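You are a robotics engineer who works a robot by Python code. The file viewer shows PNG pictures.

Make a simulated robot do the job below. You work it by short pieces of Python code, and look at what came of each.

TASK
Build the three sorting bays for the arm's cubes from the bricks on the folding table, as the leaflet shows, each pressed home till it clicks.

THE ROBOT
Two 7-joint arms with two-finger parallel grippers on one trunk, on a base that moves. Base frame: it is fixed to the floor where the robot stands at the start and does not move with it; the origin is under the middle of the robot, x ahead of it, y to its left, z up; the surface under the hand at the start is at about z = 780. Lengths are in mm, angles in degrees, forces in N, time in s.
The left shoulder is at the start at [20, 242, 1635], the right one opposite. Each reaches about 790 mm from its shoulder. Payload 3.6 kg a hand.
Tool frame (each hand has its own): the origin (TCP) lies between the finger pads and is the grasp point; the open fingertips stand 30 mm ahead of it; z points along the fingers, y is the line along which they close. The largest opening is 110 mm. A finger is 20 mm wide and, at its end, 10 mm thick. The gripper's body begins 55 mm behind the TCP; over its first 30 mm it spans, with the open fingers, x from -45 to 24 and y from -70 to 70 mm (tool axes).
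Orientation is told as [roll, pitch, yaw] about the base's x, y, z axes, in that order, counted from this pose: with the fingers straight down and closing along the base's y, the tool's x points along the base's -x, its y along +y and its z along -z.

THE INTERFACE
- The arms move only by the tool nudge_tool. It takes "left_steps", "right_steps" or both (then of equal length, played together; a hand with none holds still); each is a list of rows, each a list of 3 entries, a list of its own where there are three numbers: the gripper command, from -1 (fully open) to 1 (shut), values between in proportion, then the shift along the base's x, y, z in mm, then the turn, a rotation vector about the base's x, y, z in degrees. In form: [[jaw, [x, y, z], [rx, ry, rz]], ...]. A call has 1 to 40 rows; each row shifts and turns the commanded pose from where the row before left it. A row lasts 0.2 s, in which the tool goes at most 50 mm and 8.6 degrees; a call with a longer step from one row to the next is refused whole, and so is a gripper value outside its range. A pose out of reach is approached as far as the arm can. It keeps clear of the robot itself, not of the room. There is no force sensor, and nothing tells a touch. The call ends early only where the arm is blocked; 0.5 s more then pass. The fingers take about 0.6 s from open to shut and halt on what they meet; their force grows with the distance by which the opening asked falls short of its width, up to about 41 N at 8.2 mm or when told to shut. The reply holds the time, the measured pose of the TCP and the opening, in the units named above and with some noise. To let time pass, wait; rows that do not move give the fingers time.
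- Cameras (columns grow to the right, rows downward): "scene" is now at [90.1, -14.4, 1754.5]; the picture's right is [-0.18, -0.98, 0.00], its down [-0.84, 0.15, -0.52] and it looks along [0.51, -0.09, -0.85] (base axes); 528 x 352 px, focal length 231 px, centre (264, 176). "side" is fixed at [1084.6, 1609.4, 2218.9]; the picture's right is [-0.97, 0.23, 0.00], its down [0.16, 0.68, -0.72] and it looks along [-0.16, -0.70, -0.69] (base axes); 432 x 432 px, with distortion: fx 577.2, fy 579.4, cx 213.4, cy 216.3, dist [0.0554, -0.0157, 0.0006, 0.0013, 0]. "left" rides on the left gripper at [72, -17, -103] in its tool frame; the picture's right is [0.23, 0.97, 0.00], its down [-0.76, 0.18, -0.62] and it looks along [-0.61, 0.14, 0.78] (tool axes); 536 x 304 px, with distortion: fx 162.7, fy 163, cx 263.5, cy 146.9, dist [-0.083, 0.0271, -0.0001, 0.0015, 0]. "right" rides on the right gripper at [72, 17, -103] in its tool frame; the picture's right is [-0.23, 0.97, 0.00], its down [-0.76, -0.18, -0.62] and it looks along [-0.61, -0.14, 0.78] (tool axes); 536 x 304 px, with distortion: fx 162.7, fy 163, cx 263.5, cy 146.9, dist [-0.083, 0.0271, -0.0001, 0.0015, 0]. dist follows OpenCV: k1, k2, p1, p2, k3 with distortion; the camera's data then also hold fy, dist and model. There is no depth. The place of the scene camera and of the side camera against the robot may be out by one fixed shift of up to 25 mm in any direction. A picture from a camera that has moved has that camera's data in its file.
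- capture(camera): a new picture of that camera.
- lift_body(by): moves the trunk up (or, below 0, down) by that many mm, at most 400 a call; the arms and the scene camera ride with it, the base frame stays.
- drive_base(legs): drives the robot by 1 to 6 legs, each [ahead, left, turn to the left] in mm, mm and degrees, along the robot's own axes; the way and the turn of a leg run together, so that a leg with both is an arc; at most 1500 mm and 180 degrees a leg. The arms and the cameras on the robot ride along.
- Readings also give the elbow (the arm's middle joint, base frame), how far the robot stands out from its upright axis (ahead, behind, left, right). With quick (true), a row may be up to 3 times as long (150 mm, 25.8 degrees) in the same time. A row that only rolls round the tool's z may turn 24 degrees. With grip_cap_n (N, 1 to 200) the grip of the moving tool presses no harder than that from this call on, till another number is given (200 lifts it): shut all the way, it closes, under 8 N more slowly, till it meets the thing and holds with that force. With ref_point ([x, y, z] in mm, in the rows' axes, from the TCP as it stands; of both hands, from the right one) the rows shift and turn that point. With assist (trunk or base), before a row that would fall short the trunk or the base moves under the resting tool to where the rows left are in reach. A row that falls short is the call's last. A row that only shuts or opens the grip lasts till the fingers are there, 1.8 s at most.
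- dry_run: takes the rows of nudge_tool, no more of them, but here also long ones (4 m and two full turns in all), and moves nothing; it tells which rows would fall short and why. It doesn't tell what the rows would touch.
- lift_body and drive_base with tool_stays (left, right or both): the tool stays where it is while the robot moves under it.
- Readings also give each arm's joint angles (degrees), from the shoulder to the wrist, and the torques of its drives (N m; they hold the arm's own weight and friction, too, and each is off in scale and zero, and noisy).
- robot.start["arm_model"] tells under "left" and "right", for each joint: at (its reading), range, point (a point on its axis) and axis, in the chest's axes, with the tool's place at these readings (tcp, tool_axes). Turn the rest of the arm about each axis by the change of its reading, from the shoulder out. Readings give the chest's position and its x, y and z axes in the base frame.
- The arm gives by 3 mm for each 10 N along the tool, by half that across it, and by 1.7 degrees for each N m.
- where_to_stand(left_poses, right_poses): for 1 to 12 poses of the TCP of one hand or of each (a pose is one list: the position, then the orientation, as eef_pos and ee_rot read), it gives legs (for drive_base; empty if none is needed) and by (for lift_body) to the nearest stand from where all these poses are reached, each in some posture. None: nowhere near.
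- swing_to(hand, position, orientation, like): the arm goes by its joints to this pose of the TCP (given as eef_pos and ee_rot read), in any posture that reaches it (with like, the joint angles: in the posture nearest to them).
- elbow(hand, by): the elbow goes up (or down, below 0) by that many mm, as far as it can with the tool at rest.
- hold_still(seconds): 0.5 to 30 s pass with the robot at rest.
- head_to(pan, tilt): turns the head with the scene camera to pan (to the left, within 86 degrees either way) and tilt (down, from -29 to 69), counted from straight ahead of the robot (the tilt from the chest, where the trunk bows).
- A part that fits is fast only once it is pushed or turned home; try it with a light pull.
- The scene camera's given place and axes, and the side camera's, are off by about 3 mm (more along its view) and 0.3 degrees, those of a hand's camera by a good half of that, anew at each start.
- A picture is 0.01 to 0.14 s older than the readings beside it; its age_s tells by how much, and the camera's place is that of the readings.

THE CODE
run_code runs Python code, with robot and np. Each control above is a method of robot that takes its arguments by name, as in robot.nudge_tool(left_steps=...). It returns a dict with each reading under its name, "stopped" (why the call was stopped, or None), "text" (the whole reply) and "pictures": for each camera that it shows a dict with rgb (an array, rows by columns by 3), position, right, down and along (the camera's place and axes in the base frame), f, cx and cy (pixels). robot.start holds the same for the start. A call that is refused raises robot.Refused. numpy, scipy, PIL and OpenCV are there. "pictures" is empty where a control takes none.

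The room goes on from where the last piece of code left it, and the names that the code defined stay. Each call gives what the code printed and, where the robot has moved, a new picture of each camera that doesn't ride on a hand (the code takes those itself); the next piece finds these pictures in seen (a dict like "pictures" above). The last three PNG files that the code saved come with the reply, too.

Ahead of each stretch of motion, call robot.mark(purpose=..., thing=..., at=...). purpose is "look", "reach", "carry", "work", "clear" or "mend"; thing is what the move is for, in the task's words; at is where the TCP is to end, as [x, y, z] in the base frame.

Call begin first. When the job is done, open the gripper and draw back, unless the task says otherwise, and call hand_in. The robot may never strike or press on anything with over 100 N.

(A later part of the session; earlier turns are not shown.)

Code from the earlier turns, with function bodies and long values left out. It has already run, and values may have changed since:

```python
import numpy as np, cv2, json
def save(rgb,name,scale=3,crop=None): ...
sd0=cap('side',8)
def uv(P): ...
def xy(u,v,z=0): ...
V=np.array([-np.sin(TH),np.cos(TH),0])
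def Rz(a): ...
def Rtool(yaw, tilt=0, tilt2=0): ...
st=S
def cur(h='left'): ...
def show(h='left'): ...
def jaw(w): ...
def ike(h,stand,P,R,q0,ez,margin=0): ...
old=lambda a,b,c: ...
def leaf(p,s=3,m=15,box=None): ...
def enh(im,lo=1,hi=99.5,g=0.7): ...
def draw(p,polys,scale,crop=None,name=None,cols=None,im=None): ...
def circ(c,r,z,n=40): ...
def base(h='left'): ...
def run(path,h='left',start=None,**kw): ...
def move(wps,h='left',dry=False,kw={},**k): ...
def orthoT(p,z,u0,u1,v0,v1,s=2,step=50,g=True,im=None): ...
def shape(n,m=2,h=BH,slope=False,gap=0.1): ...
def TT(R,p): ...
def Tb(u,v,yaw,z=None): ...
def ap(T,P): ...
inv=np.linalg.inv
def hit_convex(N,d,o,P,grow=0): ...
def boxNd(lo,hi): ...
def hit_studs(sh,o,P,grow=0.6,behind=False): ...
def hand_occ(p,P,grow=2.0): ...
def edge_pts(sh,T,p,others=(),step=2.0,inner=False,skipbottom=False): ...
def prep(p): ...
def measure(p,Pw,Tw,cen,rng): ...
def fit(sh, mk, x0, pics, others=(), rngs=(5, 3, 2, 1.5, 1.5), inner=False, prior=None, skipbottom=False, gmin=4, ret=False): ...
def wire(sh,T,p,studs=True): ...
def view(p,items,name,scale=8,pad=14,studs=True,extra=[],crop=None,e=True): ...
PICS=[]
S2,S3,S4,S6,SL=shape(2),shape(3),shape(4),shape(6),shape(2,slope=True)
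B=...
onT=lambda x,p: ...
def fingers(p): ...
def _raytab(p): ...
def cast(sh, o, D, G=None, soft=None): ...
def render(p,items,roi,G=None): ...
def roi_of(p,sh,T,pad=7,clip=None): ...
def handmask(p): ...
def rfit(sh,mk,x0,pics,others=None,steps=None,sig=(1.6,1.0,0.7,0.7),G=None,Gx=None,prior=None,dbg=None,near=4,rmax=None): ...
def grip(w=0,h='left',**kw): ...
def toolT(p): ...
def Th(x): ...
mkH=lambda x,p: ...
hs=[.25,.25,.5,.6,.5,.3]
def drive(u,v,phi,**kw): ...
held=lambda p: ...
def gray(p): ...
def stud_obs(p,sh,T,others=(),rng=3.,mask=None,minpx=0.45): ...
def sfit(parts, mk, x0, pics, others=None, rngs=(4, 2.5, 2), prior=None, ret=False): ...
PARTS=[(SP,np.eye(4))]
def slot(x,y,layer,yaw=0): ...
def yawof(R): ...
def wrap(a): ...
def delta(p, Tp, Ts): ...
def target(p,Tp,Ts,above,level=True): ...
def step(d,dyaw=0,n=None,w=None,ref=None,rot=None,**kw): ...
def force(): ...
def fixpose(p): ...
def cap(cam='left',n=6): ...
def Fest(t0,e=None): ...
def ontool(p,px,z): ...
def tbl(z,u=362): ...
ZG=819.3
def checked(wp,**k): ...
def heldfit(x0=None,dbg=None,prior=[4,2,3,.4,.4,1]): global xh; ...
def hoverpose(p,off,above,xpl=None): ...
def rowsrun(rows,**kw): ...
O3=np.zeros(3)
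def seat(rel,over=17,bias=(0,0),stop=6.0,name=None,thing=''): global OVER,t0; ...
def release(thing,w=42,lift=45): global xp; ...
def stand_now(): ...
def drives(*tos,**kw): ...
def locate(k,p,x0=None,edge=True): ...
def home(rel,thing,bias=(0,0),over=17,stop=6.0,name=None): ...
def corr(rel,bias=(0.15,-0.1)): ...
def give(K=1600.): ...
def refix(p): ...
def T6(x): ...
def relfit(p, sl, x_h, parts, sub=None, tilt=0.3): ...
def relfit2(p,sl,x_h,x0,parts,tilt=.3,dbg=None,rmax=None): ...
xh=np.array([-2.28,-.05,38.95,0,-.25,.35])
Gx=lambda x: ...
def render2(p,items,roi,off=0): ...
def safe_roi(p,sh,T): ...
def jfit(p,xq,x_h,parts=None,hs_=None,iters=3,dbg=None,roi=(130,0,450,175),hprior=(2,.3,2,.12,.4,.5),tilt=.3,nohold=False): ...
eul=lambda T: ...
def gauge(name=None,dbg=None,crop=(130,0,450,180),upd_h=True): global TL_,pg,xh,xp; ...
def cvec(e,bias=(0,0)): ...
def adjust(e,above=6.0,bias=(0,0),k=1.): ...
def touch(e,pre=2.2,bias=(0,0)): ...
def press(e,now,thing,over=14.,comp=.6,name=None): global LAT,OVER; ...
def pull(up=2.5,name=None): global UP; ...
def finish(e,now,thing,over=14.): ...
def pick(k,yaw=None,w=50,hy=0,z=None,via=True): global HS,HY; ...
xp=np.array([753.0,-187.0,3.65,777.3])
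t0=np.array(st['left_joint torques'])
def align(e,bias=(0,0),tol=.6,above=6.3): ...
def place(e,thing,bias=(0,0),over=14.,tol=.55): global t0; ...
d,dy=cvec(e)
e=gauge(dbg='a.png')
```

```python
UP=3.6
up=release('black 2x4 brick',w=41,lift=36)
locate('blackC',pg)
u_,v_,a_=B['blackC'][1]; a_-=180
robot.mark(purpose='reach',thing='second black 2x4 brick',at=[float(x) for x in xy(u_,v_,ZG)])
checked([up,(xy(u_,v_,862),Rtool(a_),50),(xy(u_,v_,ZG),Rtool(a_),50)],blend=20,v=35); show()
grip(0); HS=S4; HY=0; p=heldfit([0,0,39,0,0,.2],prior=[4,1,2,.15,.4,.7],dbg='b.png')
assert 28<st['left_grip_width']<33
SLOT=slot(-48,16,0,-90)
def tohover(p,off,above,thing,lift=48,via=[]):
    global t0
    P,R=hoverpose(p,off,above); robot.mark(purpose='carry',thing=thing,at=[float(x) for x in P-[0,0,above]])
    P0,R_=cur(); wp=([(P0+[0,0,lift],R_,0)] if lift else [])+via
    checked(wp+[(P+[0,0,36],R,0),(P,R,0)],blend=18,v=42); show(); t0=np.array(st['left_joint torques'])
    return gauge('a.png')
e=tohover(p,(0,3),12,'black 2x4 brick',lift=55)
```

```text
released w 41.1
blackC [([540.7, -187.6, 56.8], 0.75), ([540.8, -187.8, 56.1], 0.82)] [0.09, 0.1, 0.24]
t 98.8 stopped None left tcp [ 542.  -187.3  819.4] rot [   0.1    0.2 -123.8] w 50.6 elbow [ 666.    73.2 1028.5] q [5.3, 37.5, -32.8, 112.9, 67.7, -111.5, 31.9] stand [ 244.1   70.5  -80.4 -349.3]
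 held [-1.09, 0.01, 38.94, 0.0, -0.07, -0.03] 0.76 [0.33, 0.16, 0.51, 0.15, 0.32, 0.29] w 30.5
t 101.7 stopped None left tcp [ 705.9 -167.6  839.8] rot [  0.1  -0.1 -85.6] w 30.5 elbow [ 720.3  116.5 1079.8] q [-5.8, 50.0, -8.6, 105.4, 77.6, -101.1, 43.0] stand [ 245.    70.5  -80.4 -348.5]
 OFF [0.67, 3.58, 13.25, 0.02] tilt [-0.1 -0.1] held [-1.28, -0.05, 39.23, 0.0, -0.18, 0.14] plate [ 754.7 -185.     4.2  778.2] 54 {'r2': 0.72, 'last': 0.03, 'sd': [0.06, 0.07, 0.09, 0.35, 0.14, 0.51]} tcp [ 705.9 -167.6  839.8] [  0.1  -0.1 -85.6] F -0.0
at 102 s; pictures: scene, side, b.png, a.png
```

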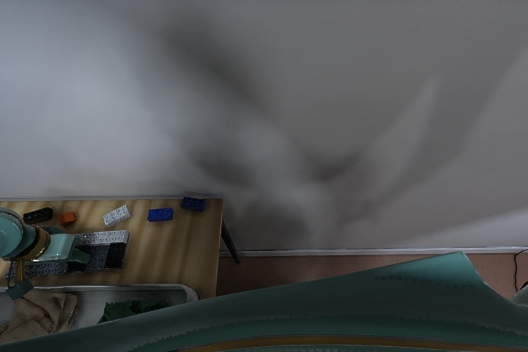

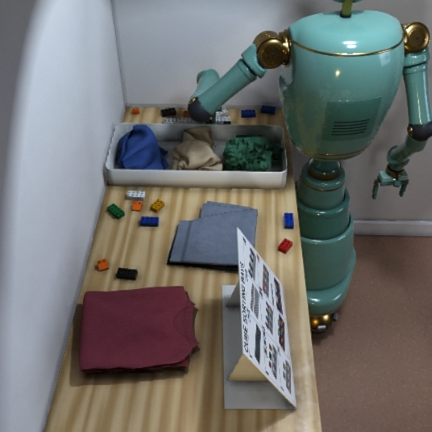

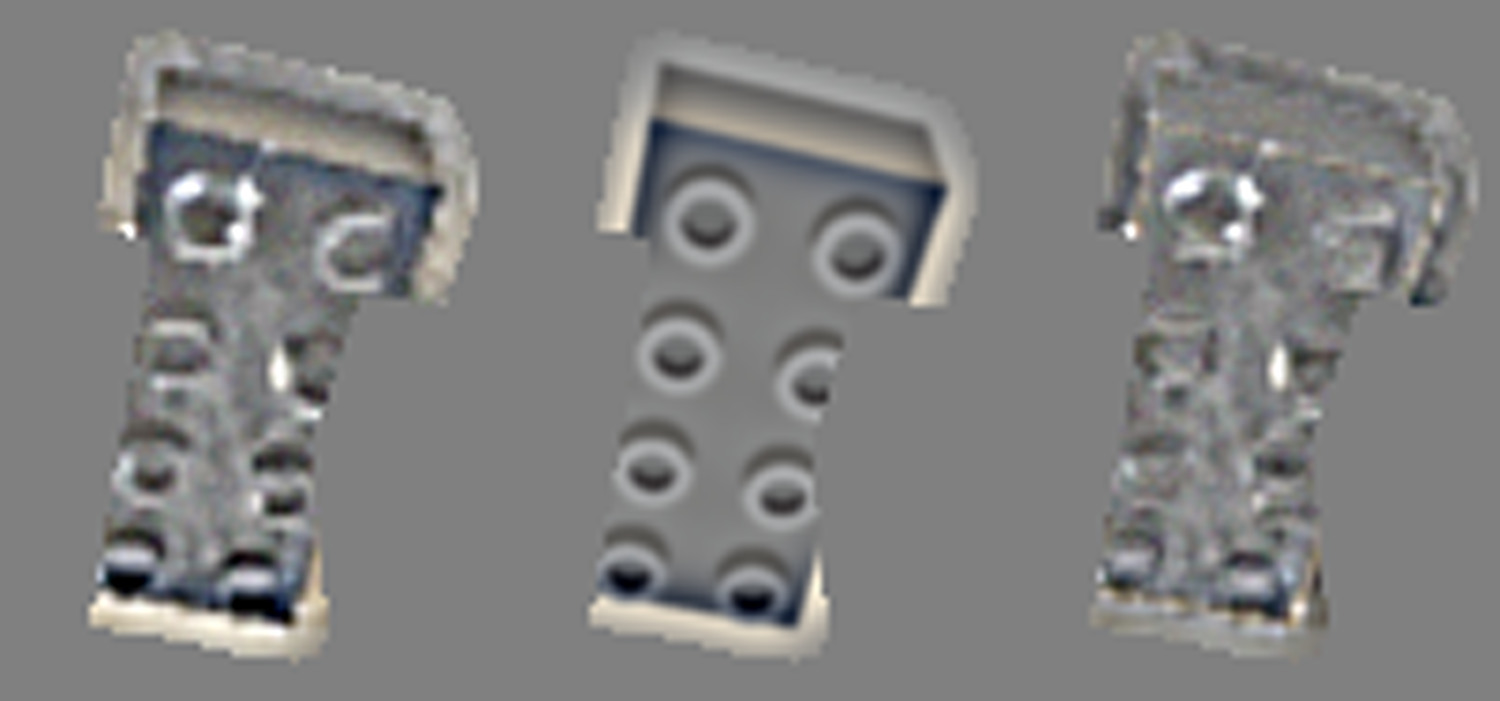

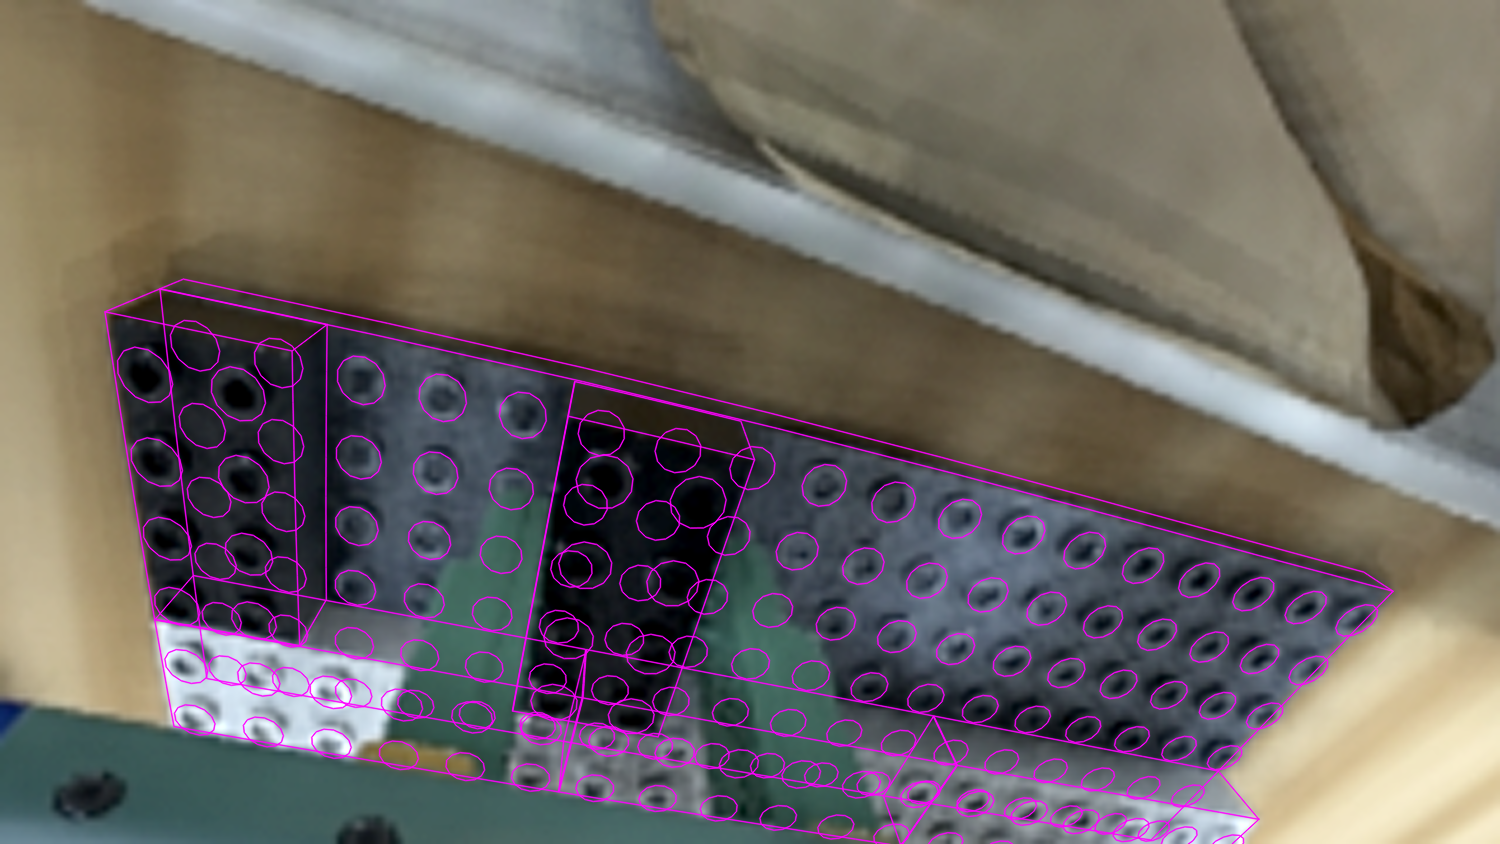

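```python
def adjust(e,above=6.0,bias=(0,0),k=1.):
    d,dy=cvec(e,bias); dz=min(0,above-e[2]); d=d*k
    if dz<-4: rowsrun([(0,d*.8+[0,0,(dz+4)*.5],[0,0,dy*k]),(0,d*.2+[0,0,(dz+4)*.5],O3),(0,[0,0,-2.4],O3),(0,[0,0,-1.6],O3)])
    else: rowsrun([(0,d,[0,0,dy*k]),(0,[0,0,dz],O3)])
def touch(e,pre=1.6,bias=(0,0),k=.7):
    d,dy=cvec(e,bias); dz=e[2]-3.6+pre
    rowsrun([(0,d*k+[0,0,-dz*.25],[0,0,dy*k]),(0,[0,0,-dz*.4],O3),(0,[0,0,-dz*.35],O3)])
def reseat(e,bias=(0,0),k=1.1):
    d,dy=cvec(e,bias); rowsrun([(0,[0,0,2.6],O3),(0,d*k,[0,0,dy]),(0,[0,0,-1.2],O3),(0,[0,0,-1.4],O3)])
def finish(e,now,thing,over=14.):
    r1=press(e,now,thing,over=over)
    if r1[2]>1.3: print('NOT HOME'); return False
    r2=pull(4.0,'a.png'); ok=(r2[2]-r1[2]<1.0) and UP>2; print('HOLDS' if ok else 'CHECK'); return ok
def place(e,thing,bias=(0,0),over=13.,tol=.45,zin=4.2):
    global t0
    e=align(e,bias,above=6.6); t0=np.array(st['left_joint torques']); touch(e,bias=bias); e=gauge('a.png')
    for i in range(3):
        if np.abs(e[:2]-bias).max()<tol and e[2]<zin: return finish(e,1.8,thing,over),e
        if np.abs(e[:2]-bias).max()<.3 or np.abs(e[:2]-bias).max()>2 or i==2: break
        reseat(e,bias); e=gauge('a.png')
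    print('NOT CENTRED'); return False,e
ok,e=place(e,'black 2x4 brick',bias=(0,.1))
```

```text
OFF [-0.73, -0.55, 7.04, -0.04] tilt [-0.2 -0.1] held [-1.17, -0.03, 38.99, 0.0, -0.29, 0.19] plate [ 754.9 -184.4    4.3  778.3] 53 {'r2': 0.72, 'last': 0.03, 'sd': [0.05, 0.06, 0.08, 0.38, 0.15, 0.55]} tcp [ 705.1 -171.4  833.6] [  0.    0.  -85.6] F -0.5
 OFF [0.28, 0.08, 6.74, -0.07] tilt [-0.3 -0.1] held [-1.14, -0.08, 39.02, 0.0, -0.3, 0.24] plate [ 754.9 -184.8    4.2  778.3] 53 {'r2': 0.72, 'last': 0.02, 'sd': [0.06, 0.06, 0.08, 0.39, 0.15, 0.58]} tcp [ 706.2 -171.   833.3] [  0.   -0.1 -85.6] F -0.9
 OFF [0.19, -0.4, 2.92, -0.29] tilt [-0.3 -0.1] held [-1.24, -0.06, 39.18, 0.0, -0.34, 0.31] plate [ 754.6 -185.2    4.3  778.5] 49 {'r2': 0.72, 'last': 0.04, 'sd': [0.05, 0.06, 0.08, 0.39, 0.15, 0.57]} tcp [ 705.7 -171.9  829.8] [  0.1  -0.1 -85.7] F 3.5
 OFF [0.16, -0.31, 3.03, -0.35] tilt [-0.3 -0.1] held [-1.19, -0.08, 39.12, 0.01, -0.37, 0.34] plate [ 754.1 -184.5    4.7  778.5] 49 {'r2': 0.72, 'last': 0.06, 'sd': [0.05, 0.06, 0.08, 0.38, 0.15, 0.56]} tcp [ 705.2 -171.6  829.9] [  0.    0.  -85.3] F 3.1
 OFF [0.24, -0.5, -0.23, -0.36] tilt [-0.8 -0.3] held [-1.31, -0.03, 39.16, 0.0, -0.43, 0.33] plate [ 753.7 -183.1    4.8  776.6] 49 {'r2': 0.74, 'last': 0.04, 'sd': [0.05, 0.06, 0.08, 0.31, 0.14, 0.47]} tcp [ 704.6 -170.2  824.8] [  0.2  -0.3 -85.2] F 33.5
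 fell 5.1 over 12.8
 OFF [1.86, 0.15, 2.63, -0.93] tilt [-0.  -0.7] held [-1.53, 0.01, 39.35, 0.01, -0.54, 0.27] plate [ 752.9 -183.1    5.5  777.8] 36 {'r2': 0.48, 'last': 0.2, 'sd': [0.12, 0.14, 0.17, 0.41, 0.17, 0.62]} tcp [ 705.5 -169.9  830.6] [ -0.1   0.1 -85.2] F -1.2
 rose 5.8
CHECK
at 107 s; pictures: scene, side, a.png
```

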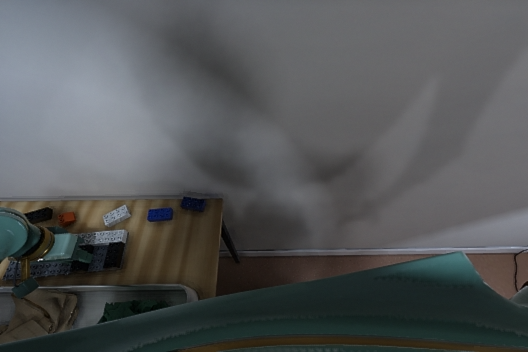

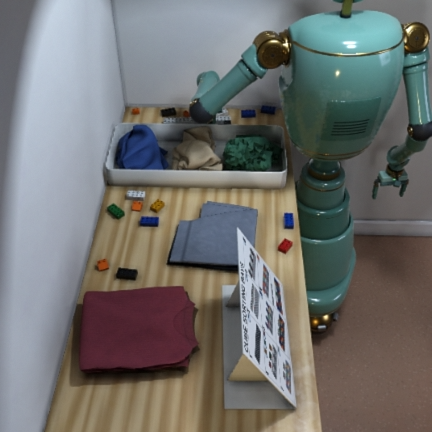

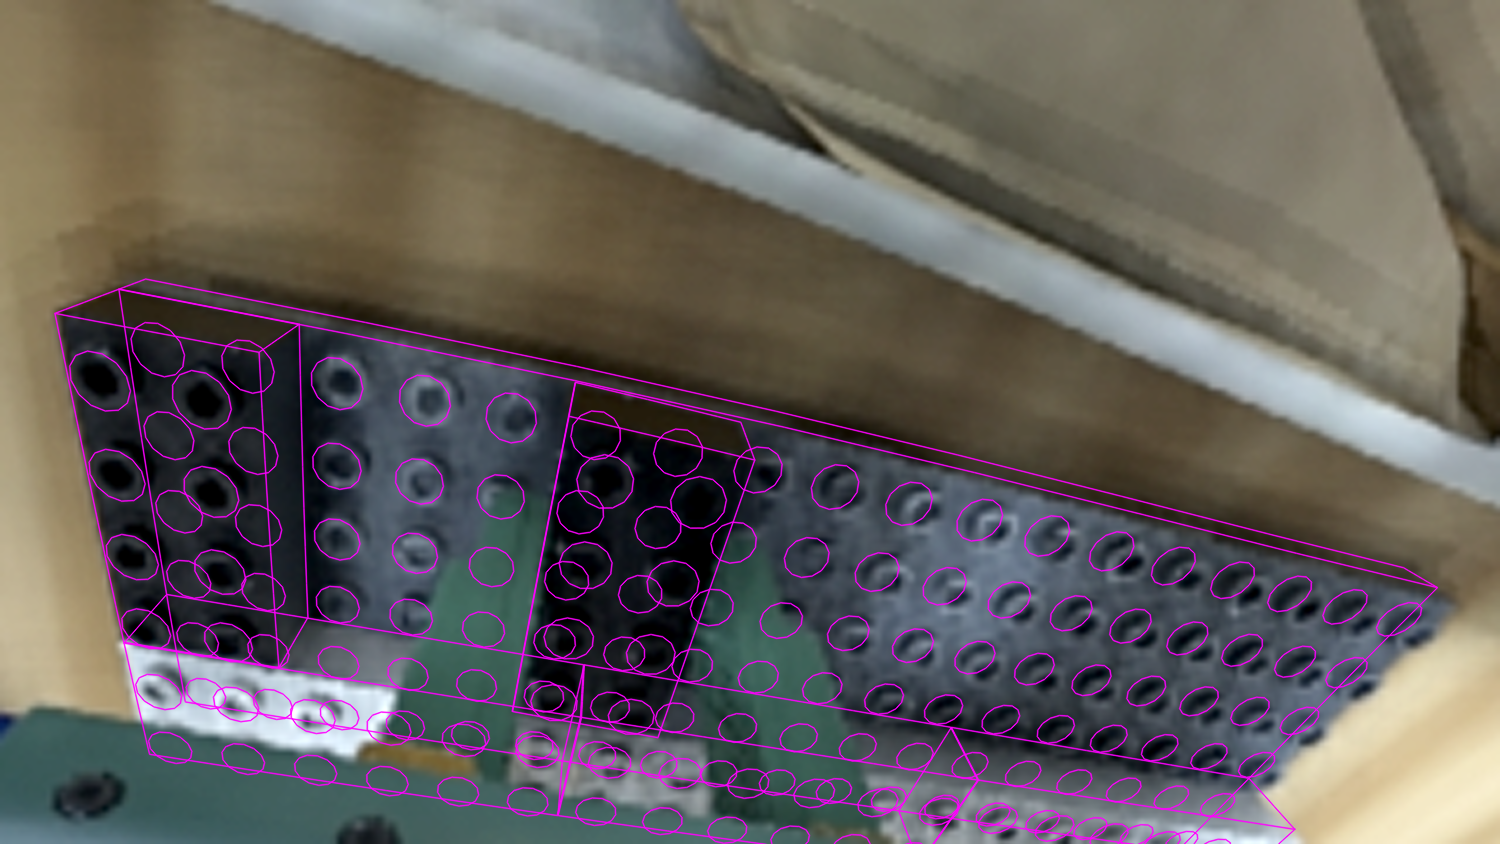

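```python
def pull(up=3.0,name=None):
    global UP,xp
    z=cur()[0][2]; tot=OVER+up; x0=xp.copy()
    rowsrun([(0,-LAT*l+[0,0,tot*f],O3) for f,l in((.55,.6),(.33,.4),(.12,0))]); UP=cur()[0][2]-z
    xp=x0+[0,0,0,UP]; r=gauge(name); print(' rose',round(UP,2)); return r
def finish(e,now,thing,over=14.):
    r1=press(e,now,thing,over=over)
    if r1[2]>1.3: print('NOT HOME'); return False
    r2=pull(3.2,'a.png'); ok=(r2[2]-r1[2]<1.0) and UP>1.8; print('HOLDS' if ok else 'CHECK'); return ok
def place(e,thing,bias=(0,0),over=13.,tol=.45,zin=4.2):
    global t0
    e=align(e,bias,above=6.6); t0=np.array(st['left_joint torques']); touch(e,bias=bias); e=gauge('a.png')
    for i in range(3):
        m=np.abs(e[:2]-bias).max()
        if (m<tol and e[2]<zin) or (m<.8 and e[2]<3.5): return finish(e,1.5,thing,over),e
        if m<.3 or m>2 or i==2: break
        reseat(e,bias); e=gauge('a.png')
    print('NOT CENTRED'); return False,e
xp=np.array([754.5,-183,4.8,782.4]); e=gauge('a.png')
```

```text
OFF [0.34, -0.61, -0.54, -0.29] tilt [-0.6 -0.2] held [-1.55, 0.03, 39.42, 0.01, -0.63, 0.23] plate [ 754.3 -182.6    4.9  782.1] 49 {'r2': 0.72, 'last': 0.16, 'sd': [0.05, 0.06, 0.08, 0.33, 0.15, 0.51]} tcp [ 705.5 -169.9  830.6] [ -0.1   0.1 -85.2] F -1.2
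at 107 s; pictures: a.png
```

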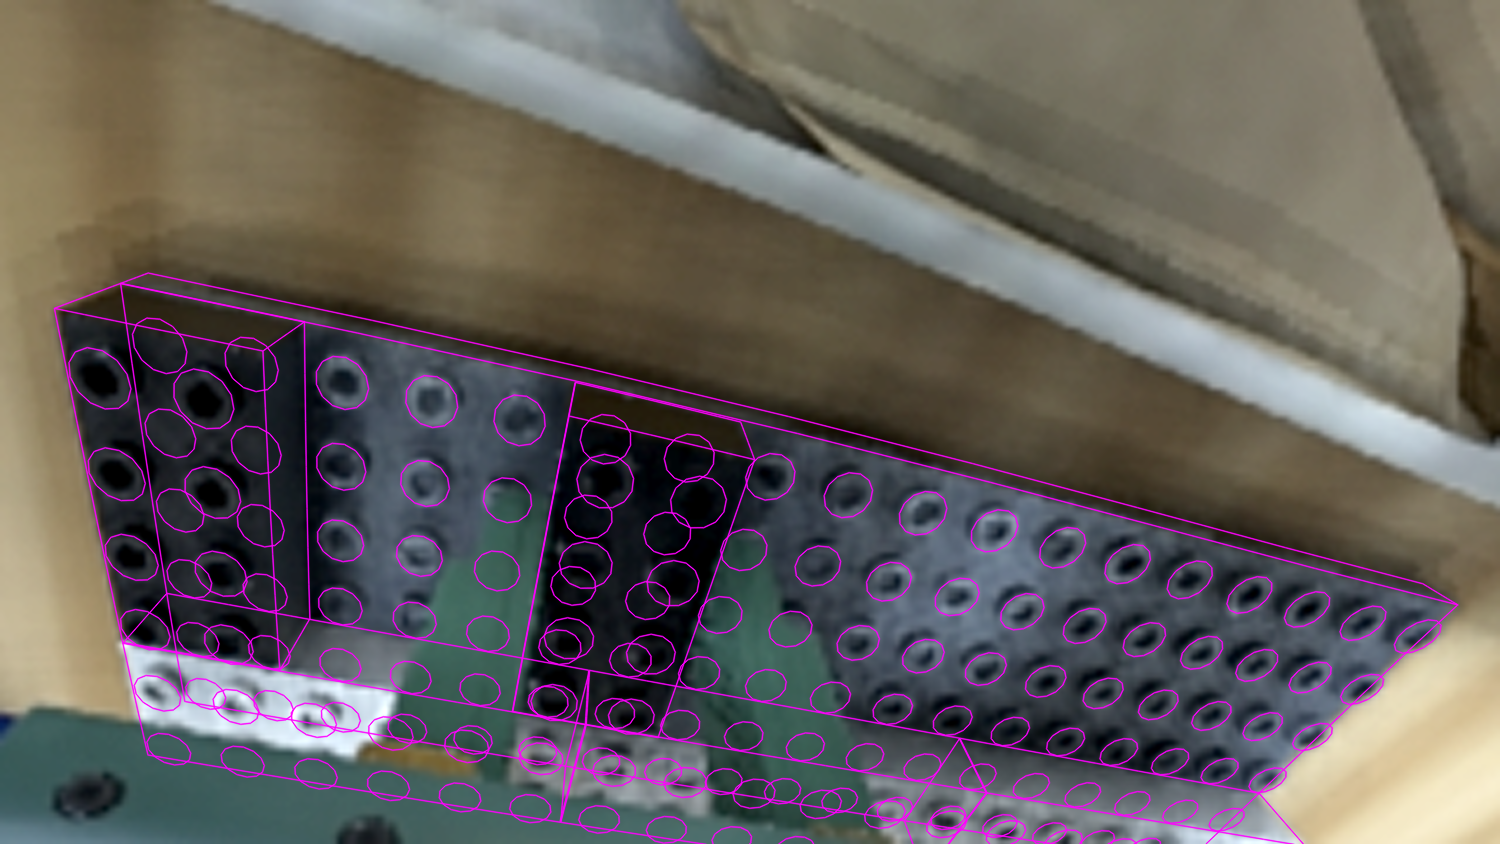

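```python
YB=-0.25
def cvec(e,bias=(0,0)):
    P,R=cur(); Tc=toolT(pg)@Th(xh); d=Tb(*xp)[:3,:3]@np.array([bias[0]-e[0],bias[1]-e[1],0]); dy=YB-e[3]
    d+=Rz(dy)@(P-Tc[:3,3])-(P-Tc[:3,3]); d[2]=0; return d,dy
def release(thing,w=42,lift=45,dyaw=0,shift=O3):
    global xp
    PARTS.append((HS,SLOT)); P,R=cur()
    robot.mark(purpose='clear',thing=thing,at=[float(x) for x in P+[0,0,lift]])
    rowsrun([(0,shift+[0,0,-UP*.5],[0,0,dyaw]),(0,[0,0,-UP*.5],O3),(w,O3,O3),(w,O3,O3),(w,O3,O3)])
    c=xy(xp[0],xp[1],0); c=uv(P+Rz(dyaw)@(c-P)+shift); xp=np.array([c[0],c[1],xp[2]+dyaw,777.5])
    print('released w',st['left_grip_width'])
    P,R=cur(); return (P+[0,0,lift],R,w)
UP=5.3
up=release('black 2x4 brick',w=41,lift=36,dyaw=-1.6)
robot.mark(purpose='reach',thing='black 2x4 brick by the wall',at=[float(x) for x in xy(886,-289,821)])
checked([up,(xy(790,-185,895),Rtool(-35),46),(xy(872,-205,885),Rtool(19,0,-7),48)],blend=30); show()
drives((243,0,-80)); show()
p=cap(); 
for k in('blackB','orC'): locate(k,p)
print(sfit(PARTS,lambda x,p:Tb(*x),xp,[p]))
_=view(p,[(B[k][0],Tb(*B[k][1])) for k in('blackB','orC')],'a.png',crop=(100,0,420,200),extra=[np.array([xy(u,-352,780) for u in range(800,1090,10)])])
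```

```text
released w 41.4
t 112.7 stopped None left tcp [ 872.  -204.3  883.9] rot [-6.9  0.1 19.3] w 48.0 elbow [ 739.1   74.5 1095.7] q [6.1, 51.9, 4.5, 79.1, 81.8, -98.3, 118.0] stand [ 244.4   71.4  -80.4 -346.8]
t 114.0 stopped None left tcp [ 874.1 -270.7  884. ] rot [-6.9  0.1 19.6] w 48.0 elbow [ 741.1    8.8 1095.5] q [6.1, 51.9, 4.5, 79.1, 81.9, -98.4, 117.9] stand [ 243.4    0.7  -79.9 -346.6]
blackB [([886.8, -294.1, 18.7], 0.8), ([886.9, -294.2, 18.7], 0.8)] [0.27, 0.19, 0.45]
Traceback (most recent call last):
  File "code70", line 20, in <module>
    for k in('blackB','orC'): locate(k,p)
                              ~~~~~~^^^^^
  File "code45", line 5, in locate
    res=[rfit(sh,onT,x,[p],steps=[.3,.3,.4],sig=(1.4,1.0,.7),prior=[6,6,6]) for x in c]
         ~~~~^^^^^^^^^^^^^^^^^^^^^^^^^^^^^^^^^^^^^^^^^^^^^^^^^^^^^^^^^^^^^^
  File "code23", line 97, in rfit
    J=np.vstack(Js)/4; r=np.concatenate(rs)/4; Pm=np.diag(1/np.array(prior if prior is not None else [30.]*len(x))**2)
      ~~~~~~~~~^^^^
ValueError: need at least one array to concatenate
at 114 s; pictures: scene, side
```

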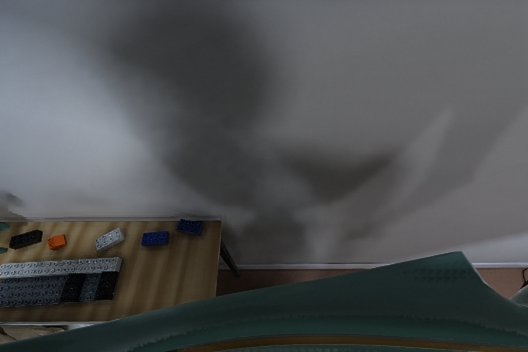

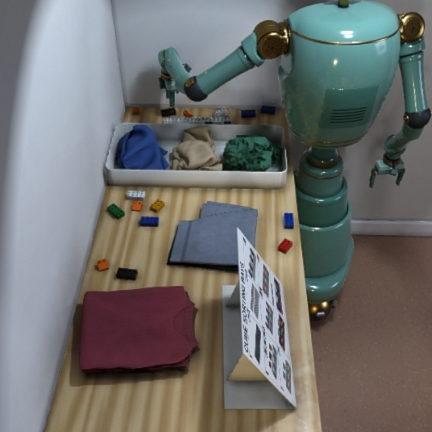

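```python
locate('orD',p)
print(sfit(PARTS,lambda x,p:Tb(*x),xp,[p]))
_=view(p,[(B[k][0],Tb(*B[k][1])) for k in('blackB','orD')],'a.png',crop=(100,0,420,200),extra=[np.array([xy(u,-352,781) for u in range(760,1090,10)])])
def handpts(P,R,w=48):
    pts=[[x,y,z] for x in(-45,24) for y in(-60,60) for z in(-55,-110)]+[[x,s*(w/2+t),z] for x in(-10,10) for s in(1,-1) for t,z in((10,30),(17,8),(0,30))]
    pts+=[[73+a,-16+b,-103+c] for a in(-18,18) for b in(-18,18) for c in(-18,18)]+[[52*np.cos(a),52*np.sin(a),z] for a in np.arange(0,6.3,.4) for z in(-140,-230)]
    return uv(np.array(pts)@R.T+P)
def graspP(u,v,R,dz=0,depth=26.5,off=O3): return xy(u,v,781+12+dz)-R@(np.array([0,0,depth])+off)
u_,v_,a_=B['blackB'][1]; Rg=Rtool(a_,0,-7); Pg=graspP(u_,v_,Rg,1.5); h=handpts(Pg,Rg); print(uv(Pg),h.min(0),h.max(0))
```

```text
orD [([799.4, -287.0, 34.4], 0.68), ([799.4, -287.0, 34.4], 0.69)] [0.18, 0.2, 0.6]
(array([ 752.7, -187.7,    3.1,  777.6]), {'n': 45, 'med': 0.29, 'sd': [0.06, 0.16, 0.07, 0.24]})
[ 885.8 -291.1  820.8] [ 794.2 -348.8  786.9] [ 945.4 -207.5 1055.4]
at 114 s; pictures: a.png
```

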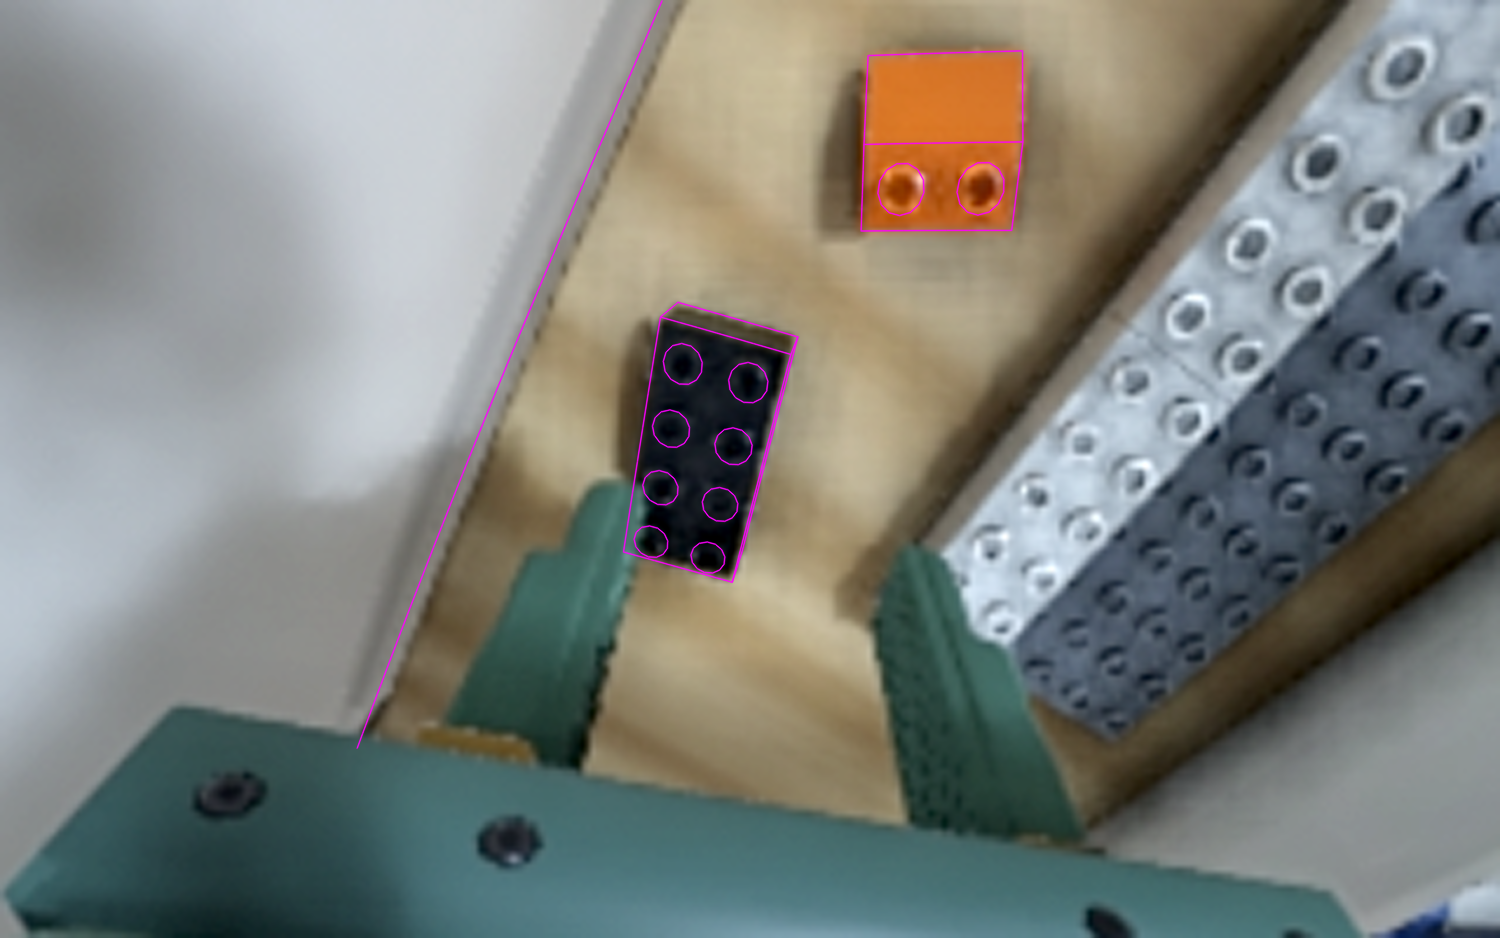

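```python
pw=[q for q in PICS if abs(q['t']-86.7)<.05][0]
L=[np.array([xy(u,v,z) for u in range(-100,600,20)]) for v,z in((-350,0),(-360,70),(-360,100))]
draw(pw,L,14,(140,0,230,60),'a.png',cols=[(255,0,0),(0,255,0),(0,0,255)],im=enh(pw['rgb']))
save(enh(pw['rgb']),'b.png',14,(140,0,230,60))
draw(sd0,[np.array([xy(u,v,z) for u in range(-600,300,20)]) for v,z in((-350,0),(-360,70),(-360,100))],14,(290,205,340,245),'c.png',cols=[(255,0,0),(0,255,0),(0,0,255)],im=enh(sd0['rgb']))
```

```text
at 114 s; pictures: a.png, b.png, c.png
```

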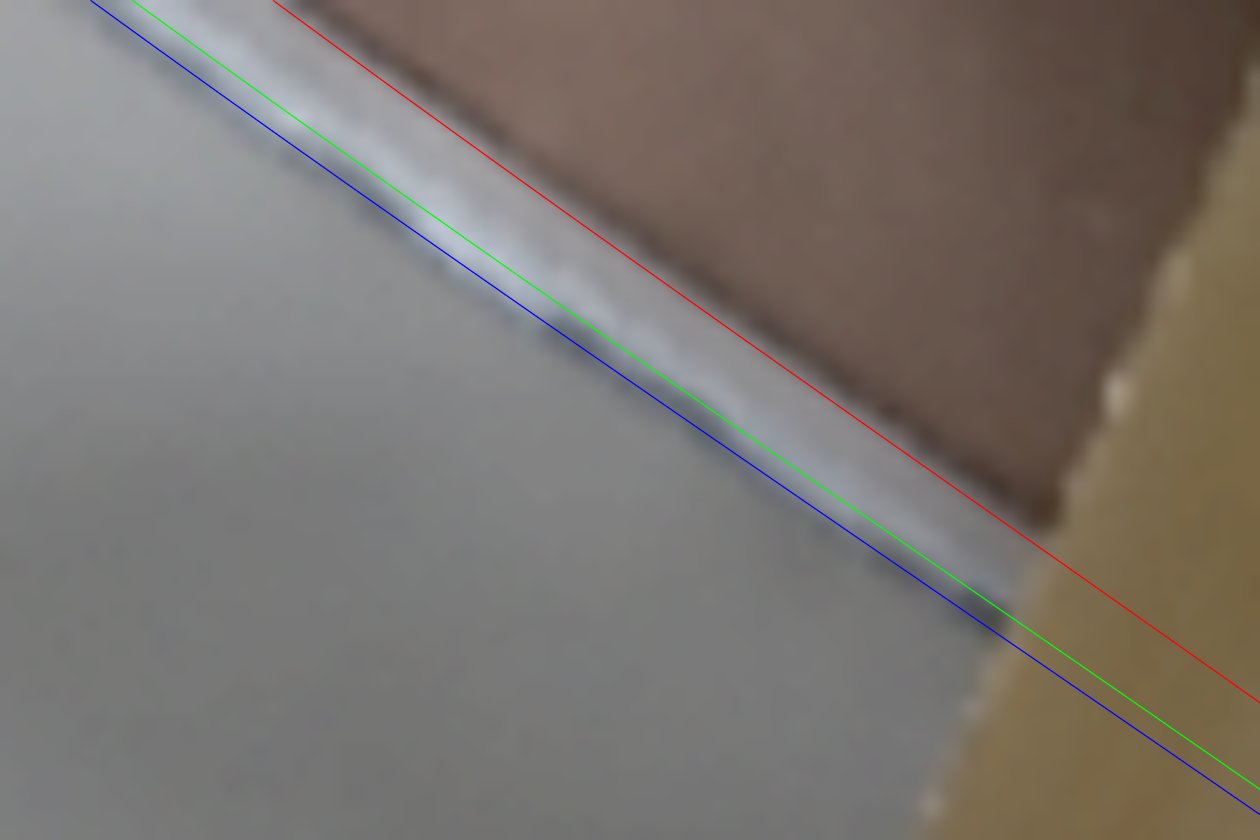

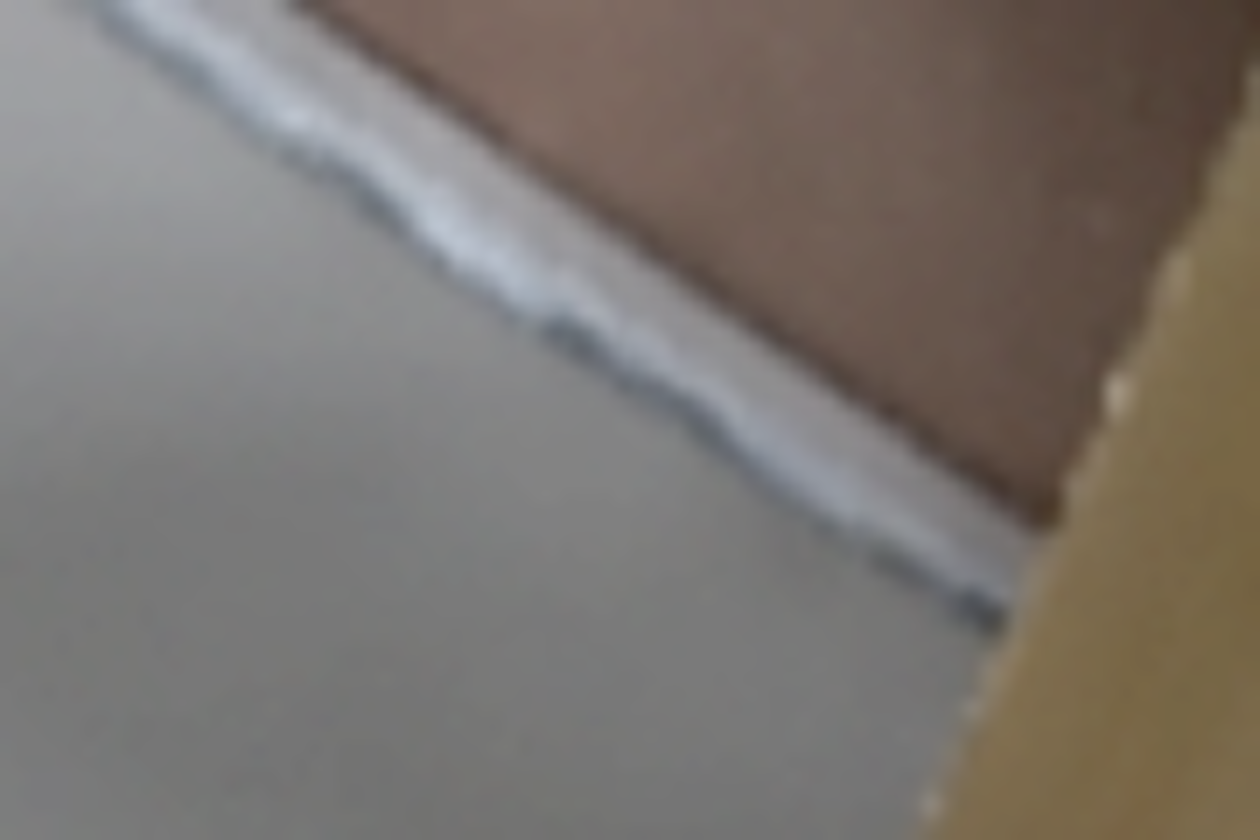

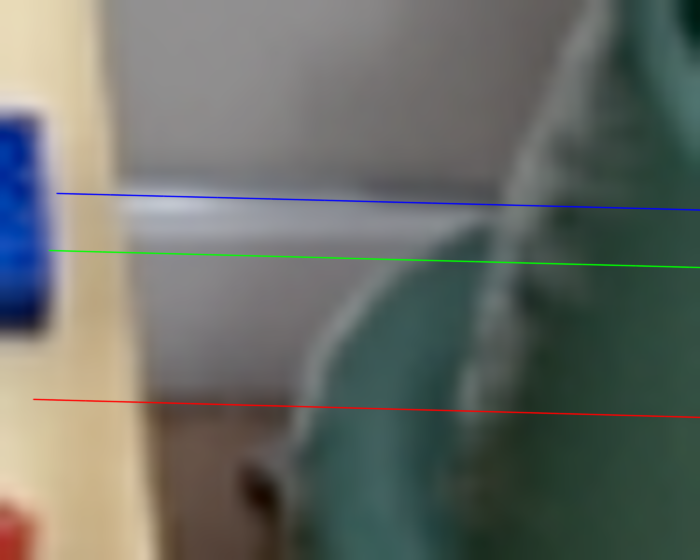

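```python
WALL=-357
Rg=Rtool(a_,0,-8); Pg=graspP(u_,v_+1.5,Rg,2.0); h=handpts(Pg,Rg); print(uv(Pg),h.min(0))
checked([(Pg-Rg[:,2]*38,Rg,47),(Pg,Rg,47)],v=30,blend=15); show()
grip(0); HS=S4; HY=0; p=heldfit([0,0,38.5,0,0,.2],prior=[4,1,2,2,.4,.7],dbg='b.png')
```

```text
[ 885.6 -289.1  821.2] [ 793.4 -345.9  786.8]
t 115.2 stopped None left tcp [ 884.9 -290.5  821.8] rot [-7.7 -0.1 18.7] w 46.9 elbow [ 717.2  -31.6 1078.4] q [15.8, 45.2, -1.0, 61.5, 71.9, -87.0, 104.0] stand [ 244.1   -1.6  -79.9 -347.4]
 held [-0.38, 0.06, 40.88, -3.02, -0.16, 0.36] 0.75 [0.33, 0.38, 0.55, 0.99, 0.33, 0.31] w 31.2
at 116 s; pictures: scene, side, b.png
```

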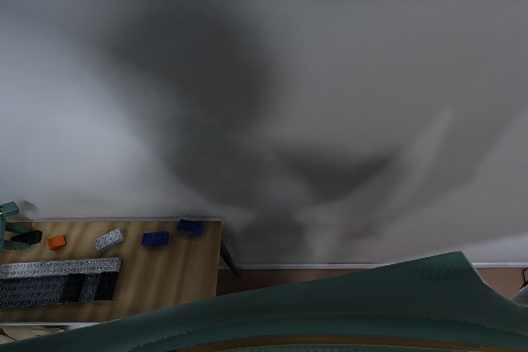

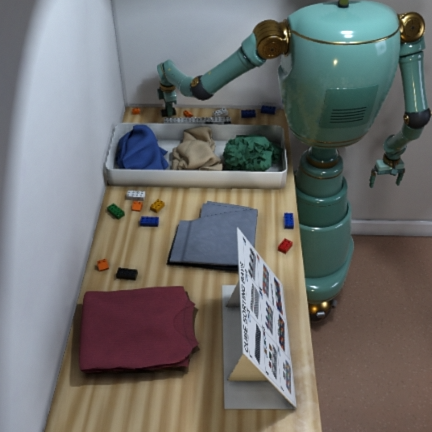

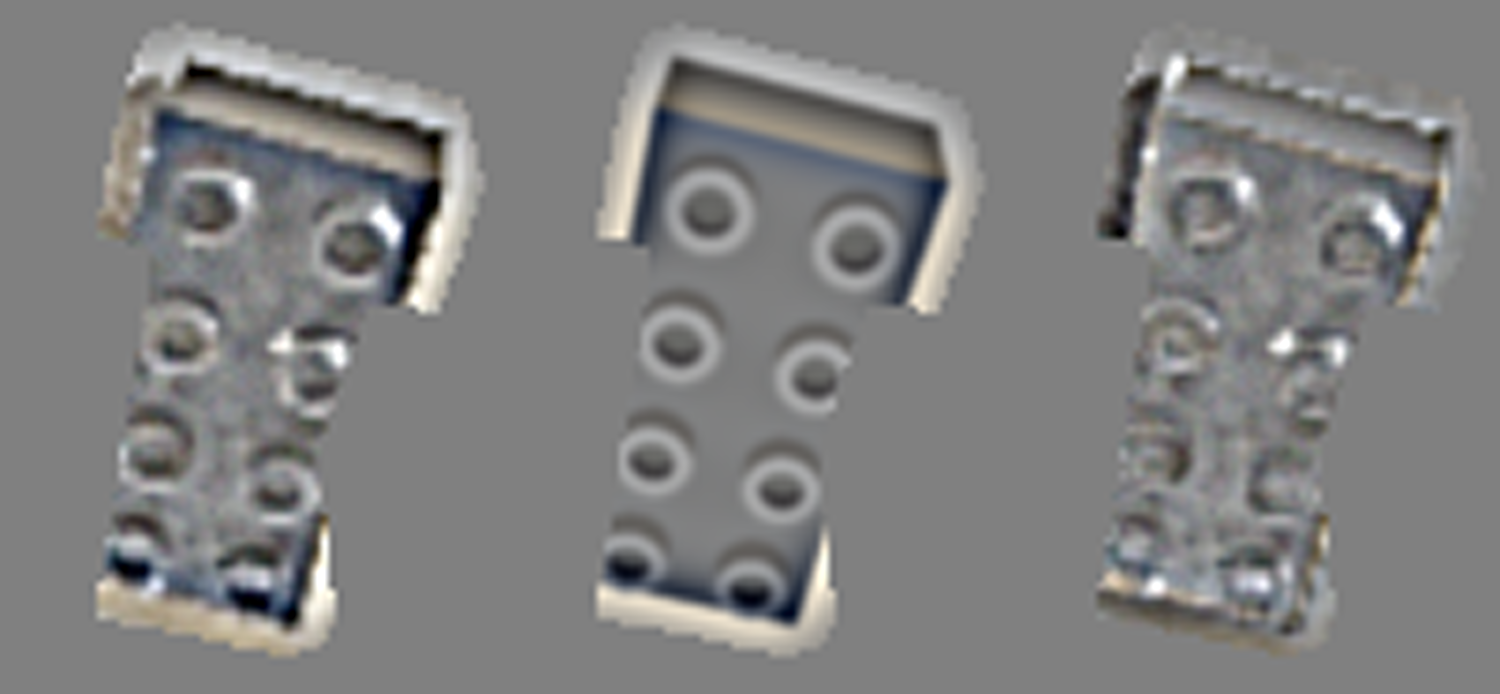

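```python
for r_ in(-3,-7.7):
    x,i=rfit(S4,mkH,[-.4,1.5 if r_<-5 else 0,40,r_,0,.3],[p],steps=hs,prior=[4,3,3,6,1,1],dbg='b.png'); print(x.round(2).tolist(),i)
Tw=toolT(p)@Th(x); print(uv(Tw[:3,3]),eul(inv(Tb(0,0,18.7))@Tw))
_=view(p,[(S4,Tw)],'a.png',pad=30,extra=fingers(p))
```

```text
[-0.88, 1.23, 41.69, -6.02, -0.53, 0.19] {'r2': 0.78, 'sd': [0.34, 0.41, 0.53, 1.07, 0.49, 0.32], 'last': 0.04}
[-0.99, 1.57, 41.84, -6.89, -0.59, 0.11] {'r2': 0.79, 'sd': [0.32, 0.35, 0.5, 0.97, 0.48, 0.3], 'last': 0.12}
[ 887.3 -294.2  779.7] [-1.  -0.5 -0. ]
at 116 s; pictures: b.png, a.png
```

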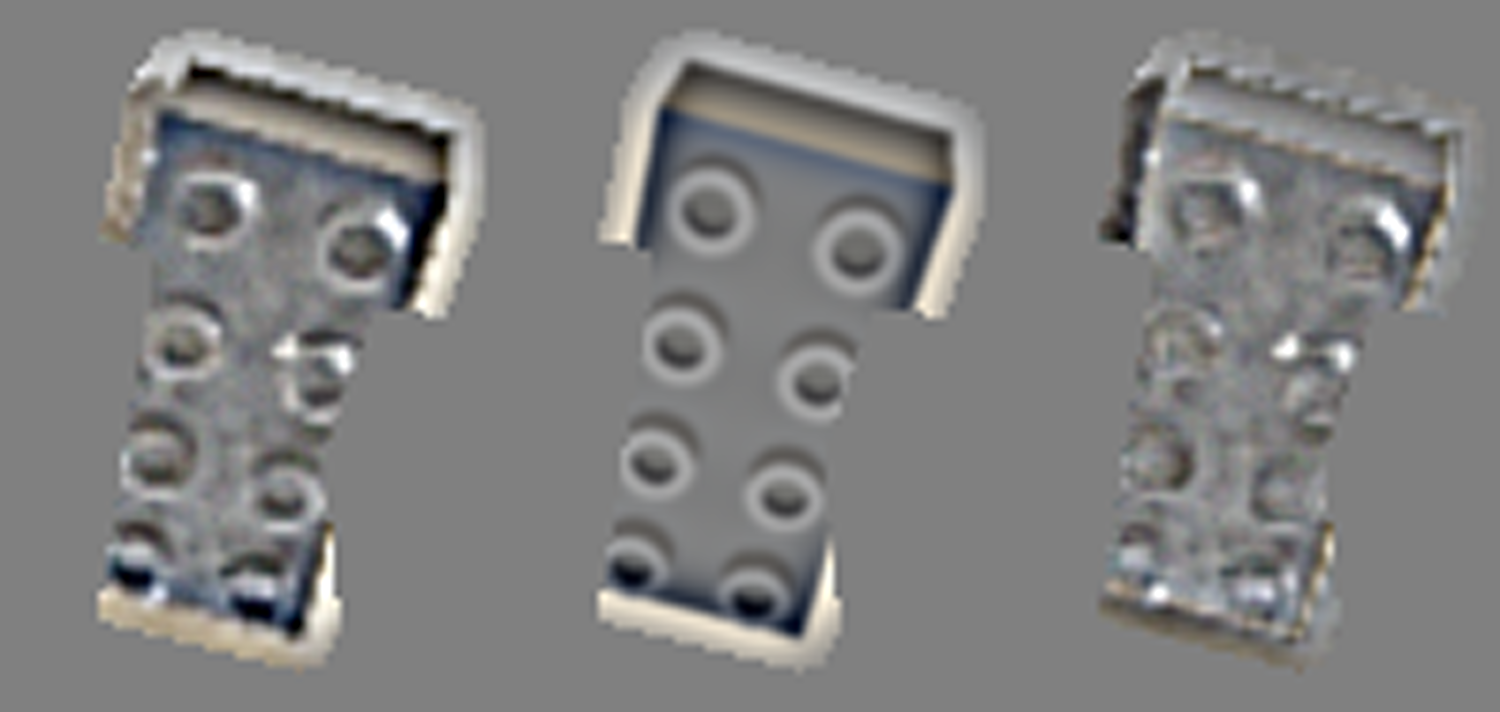

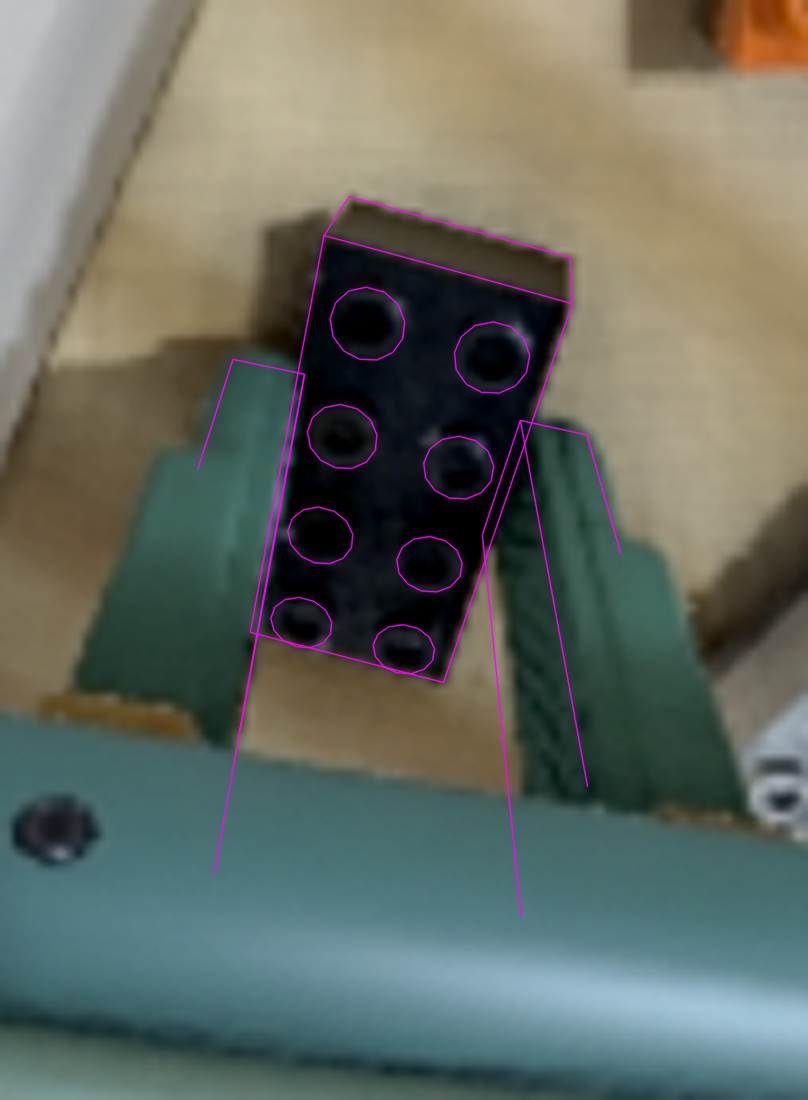

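```python
robot.mark(purpose='mend',thing='black 2x4 brick',at=[float(x) for x in xy(887,-281,ZG)])
P0,R_=cur()
rowsrun([(0,V*4+[0,0,3],O3),(0,V*9,O3),(0,[0,0,-3],O3),(40,O3,O3),(40,O3,O3)])
Rg=Rtool(18.7); Pg=xy(887.3,-281.2,ZG)
checked([(Pg,Rg,40)],wmax=4,v=10,ease=False); show()
grip(0); p=heldfit([0,0,38.5,0,0,.2],prior=[4,1,2,1,.4,.7],dbg='b.png')
```

```text
t 117.7 stopped None left tcp [ 887.5 -281.6  820. ] rot [-0.1  0.  18.9] w 39.9 elbow [ 721.6  -56.9 1084. ] q [22.1, 44.8, -4.3, 54.3, 73.3, -94.8, 104.9] stand [ 244.1   -1.7  -79.9 -347.4]
 held [0.99, 0.05, 40.6, 0.24, -0.1, 0.21] 0.75 [0.32, 0.31, 0.54, 0.7, 0.33, 0.32] w 30.2
at 118 s; pictures: scene, side, b.png
```

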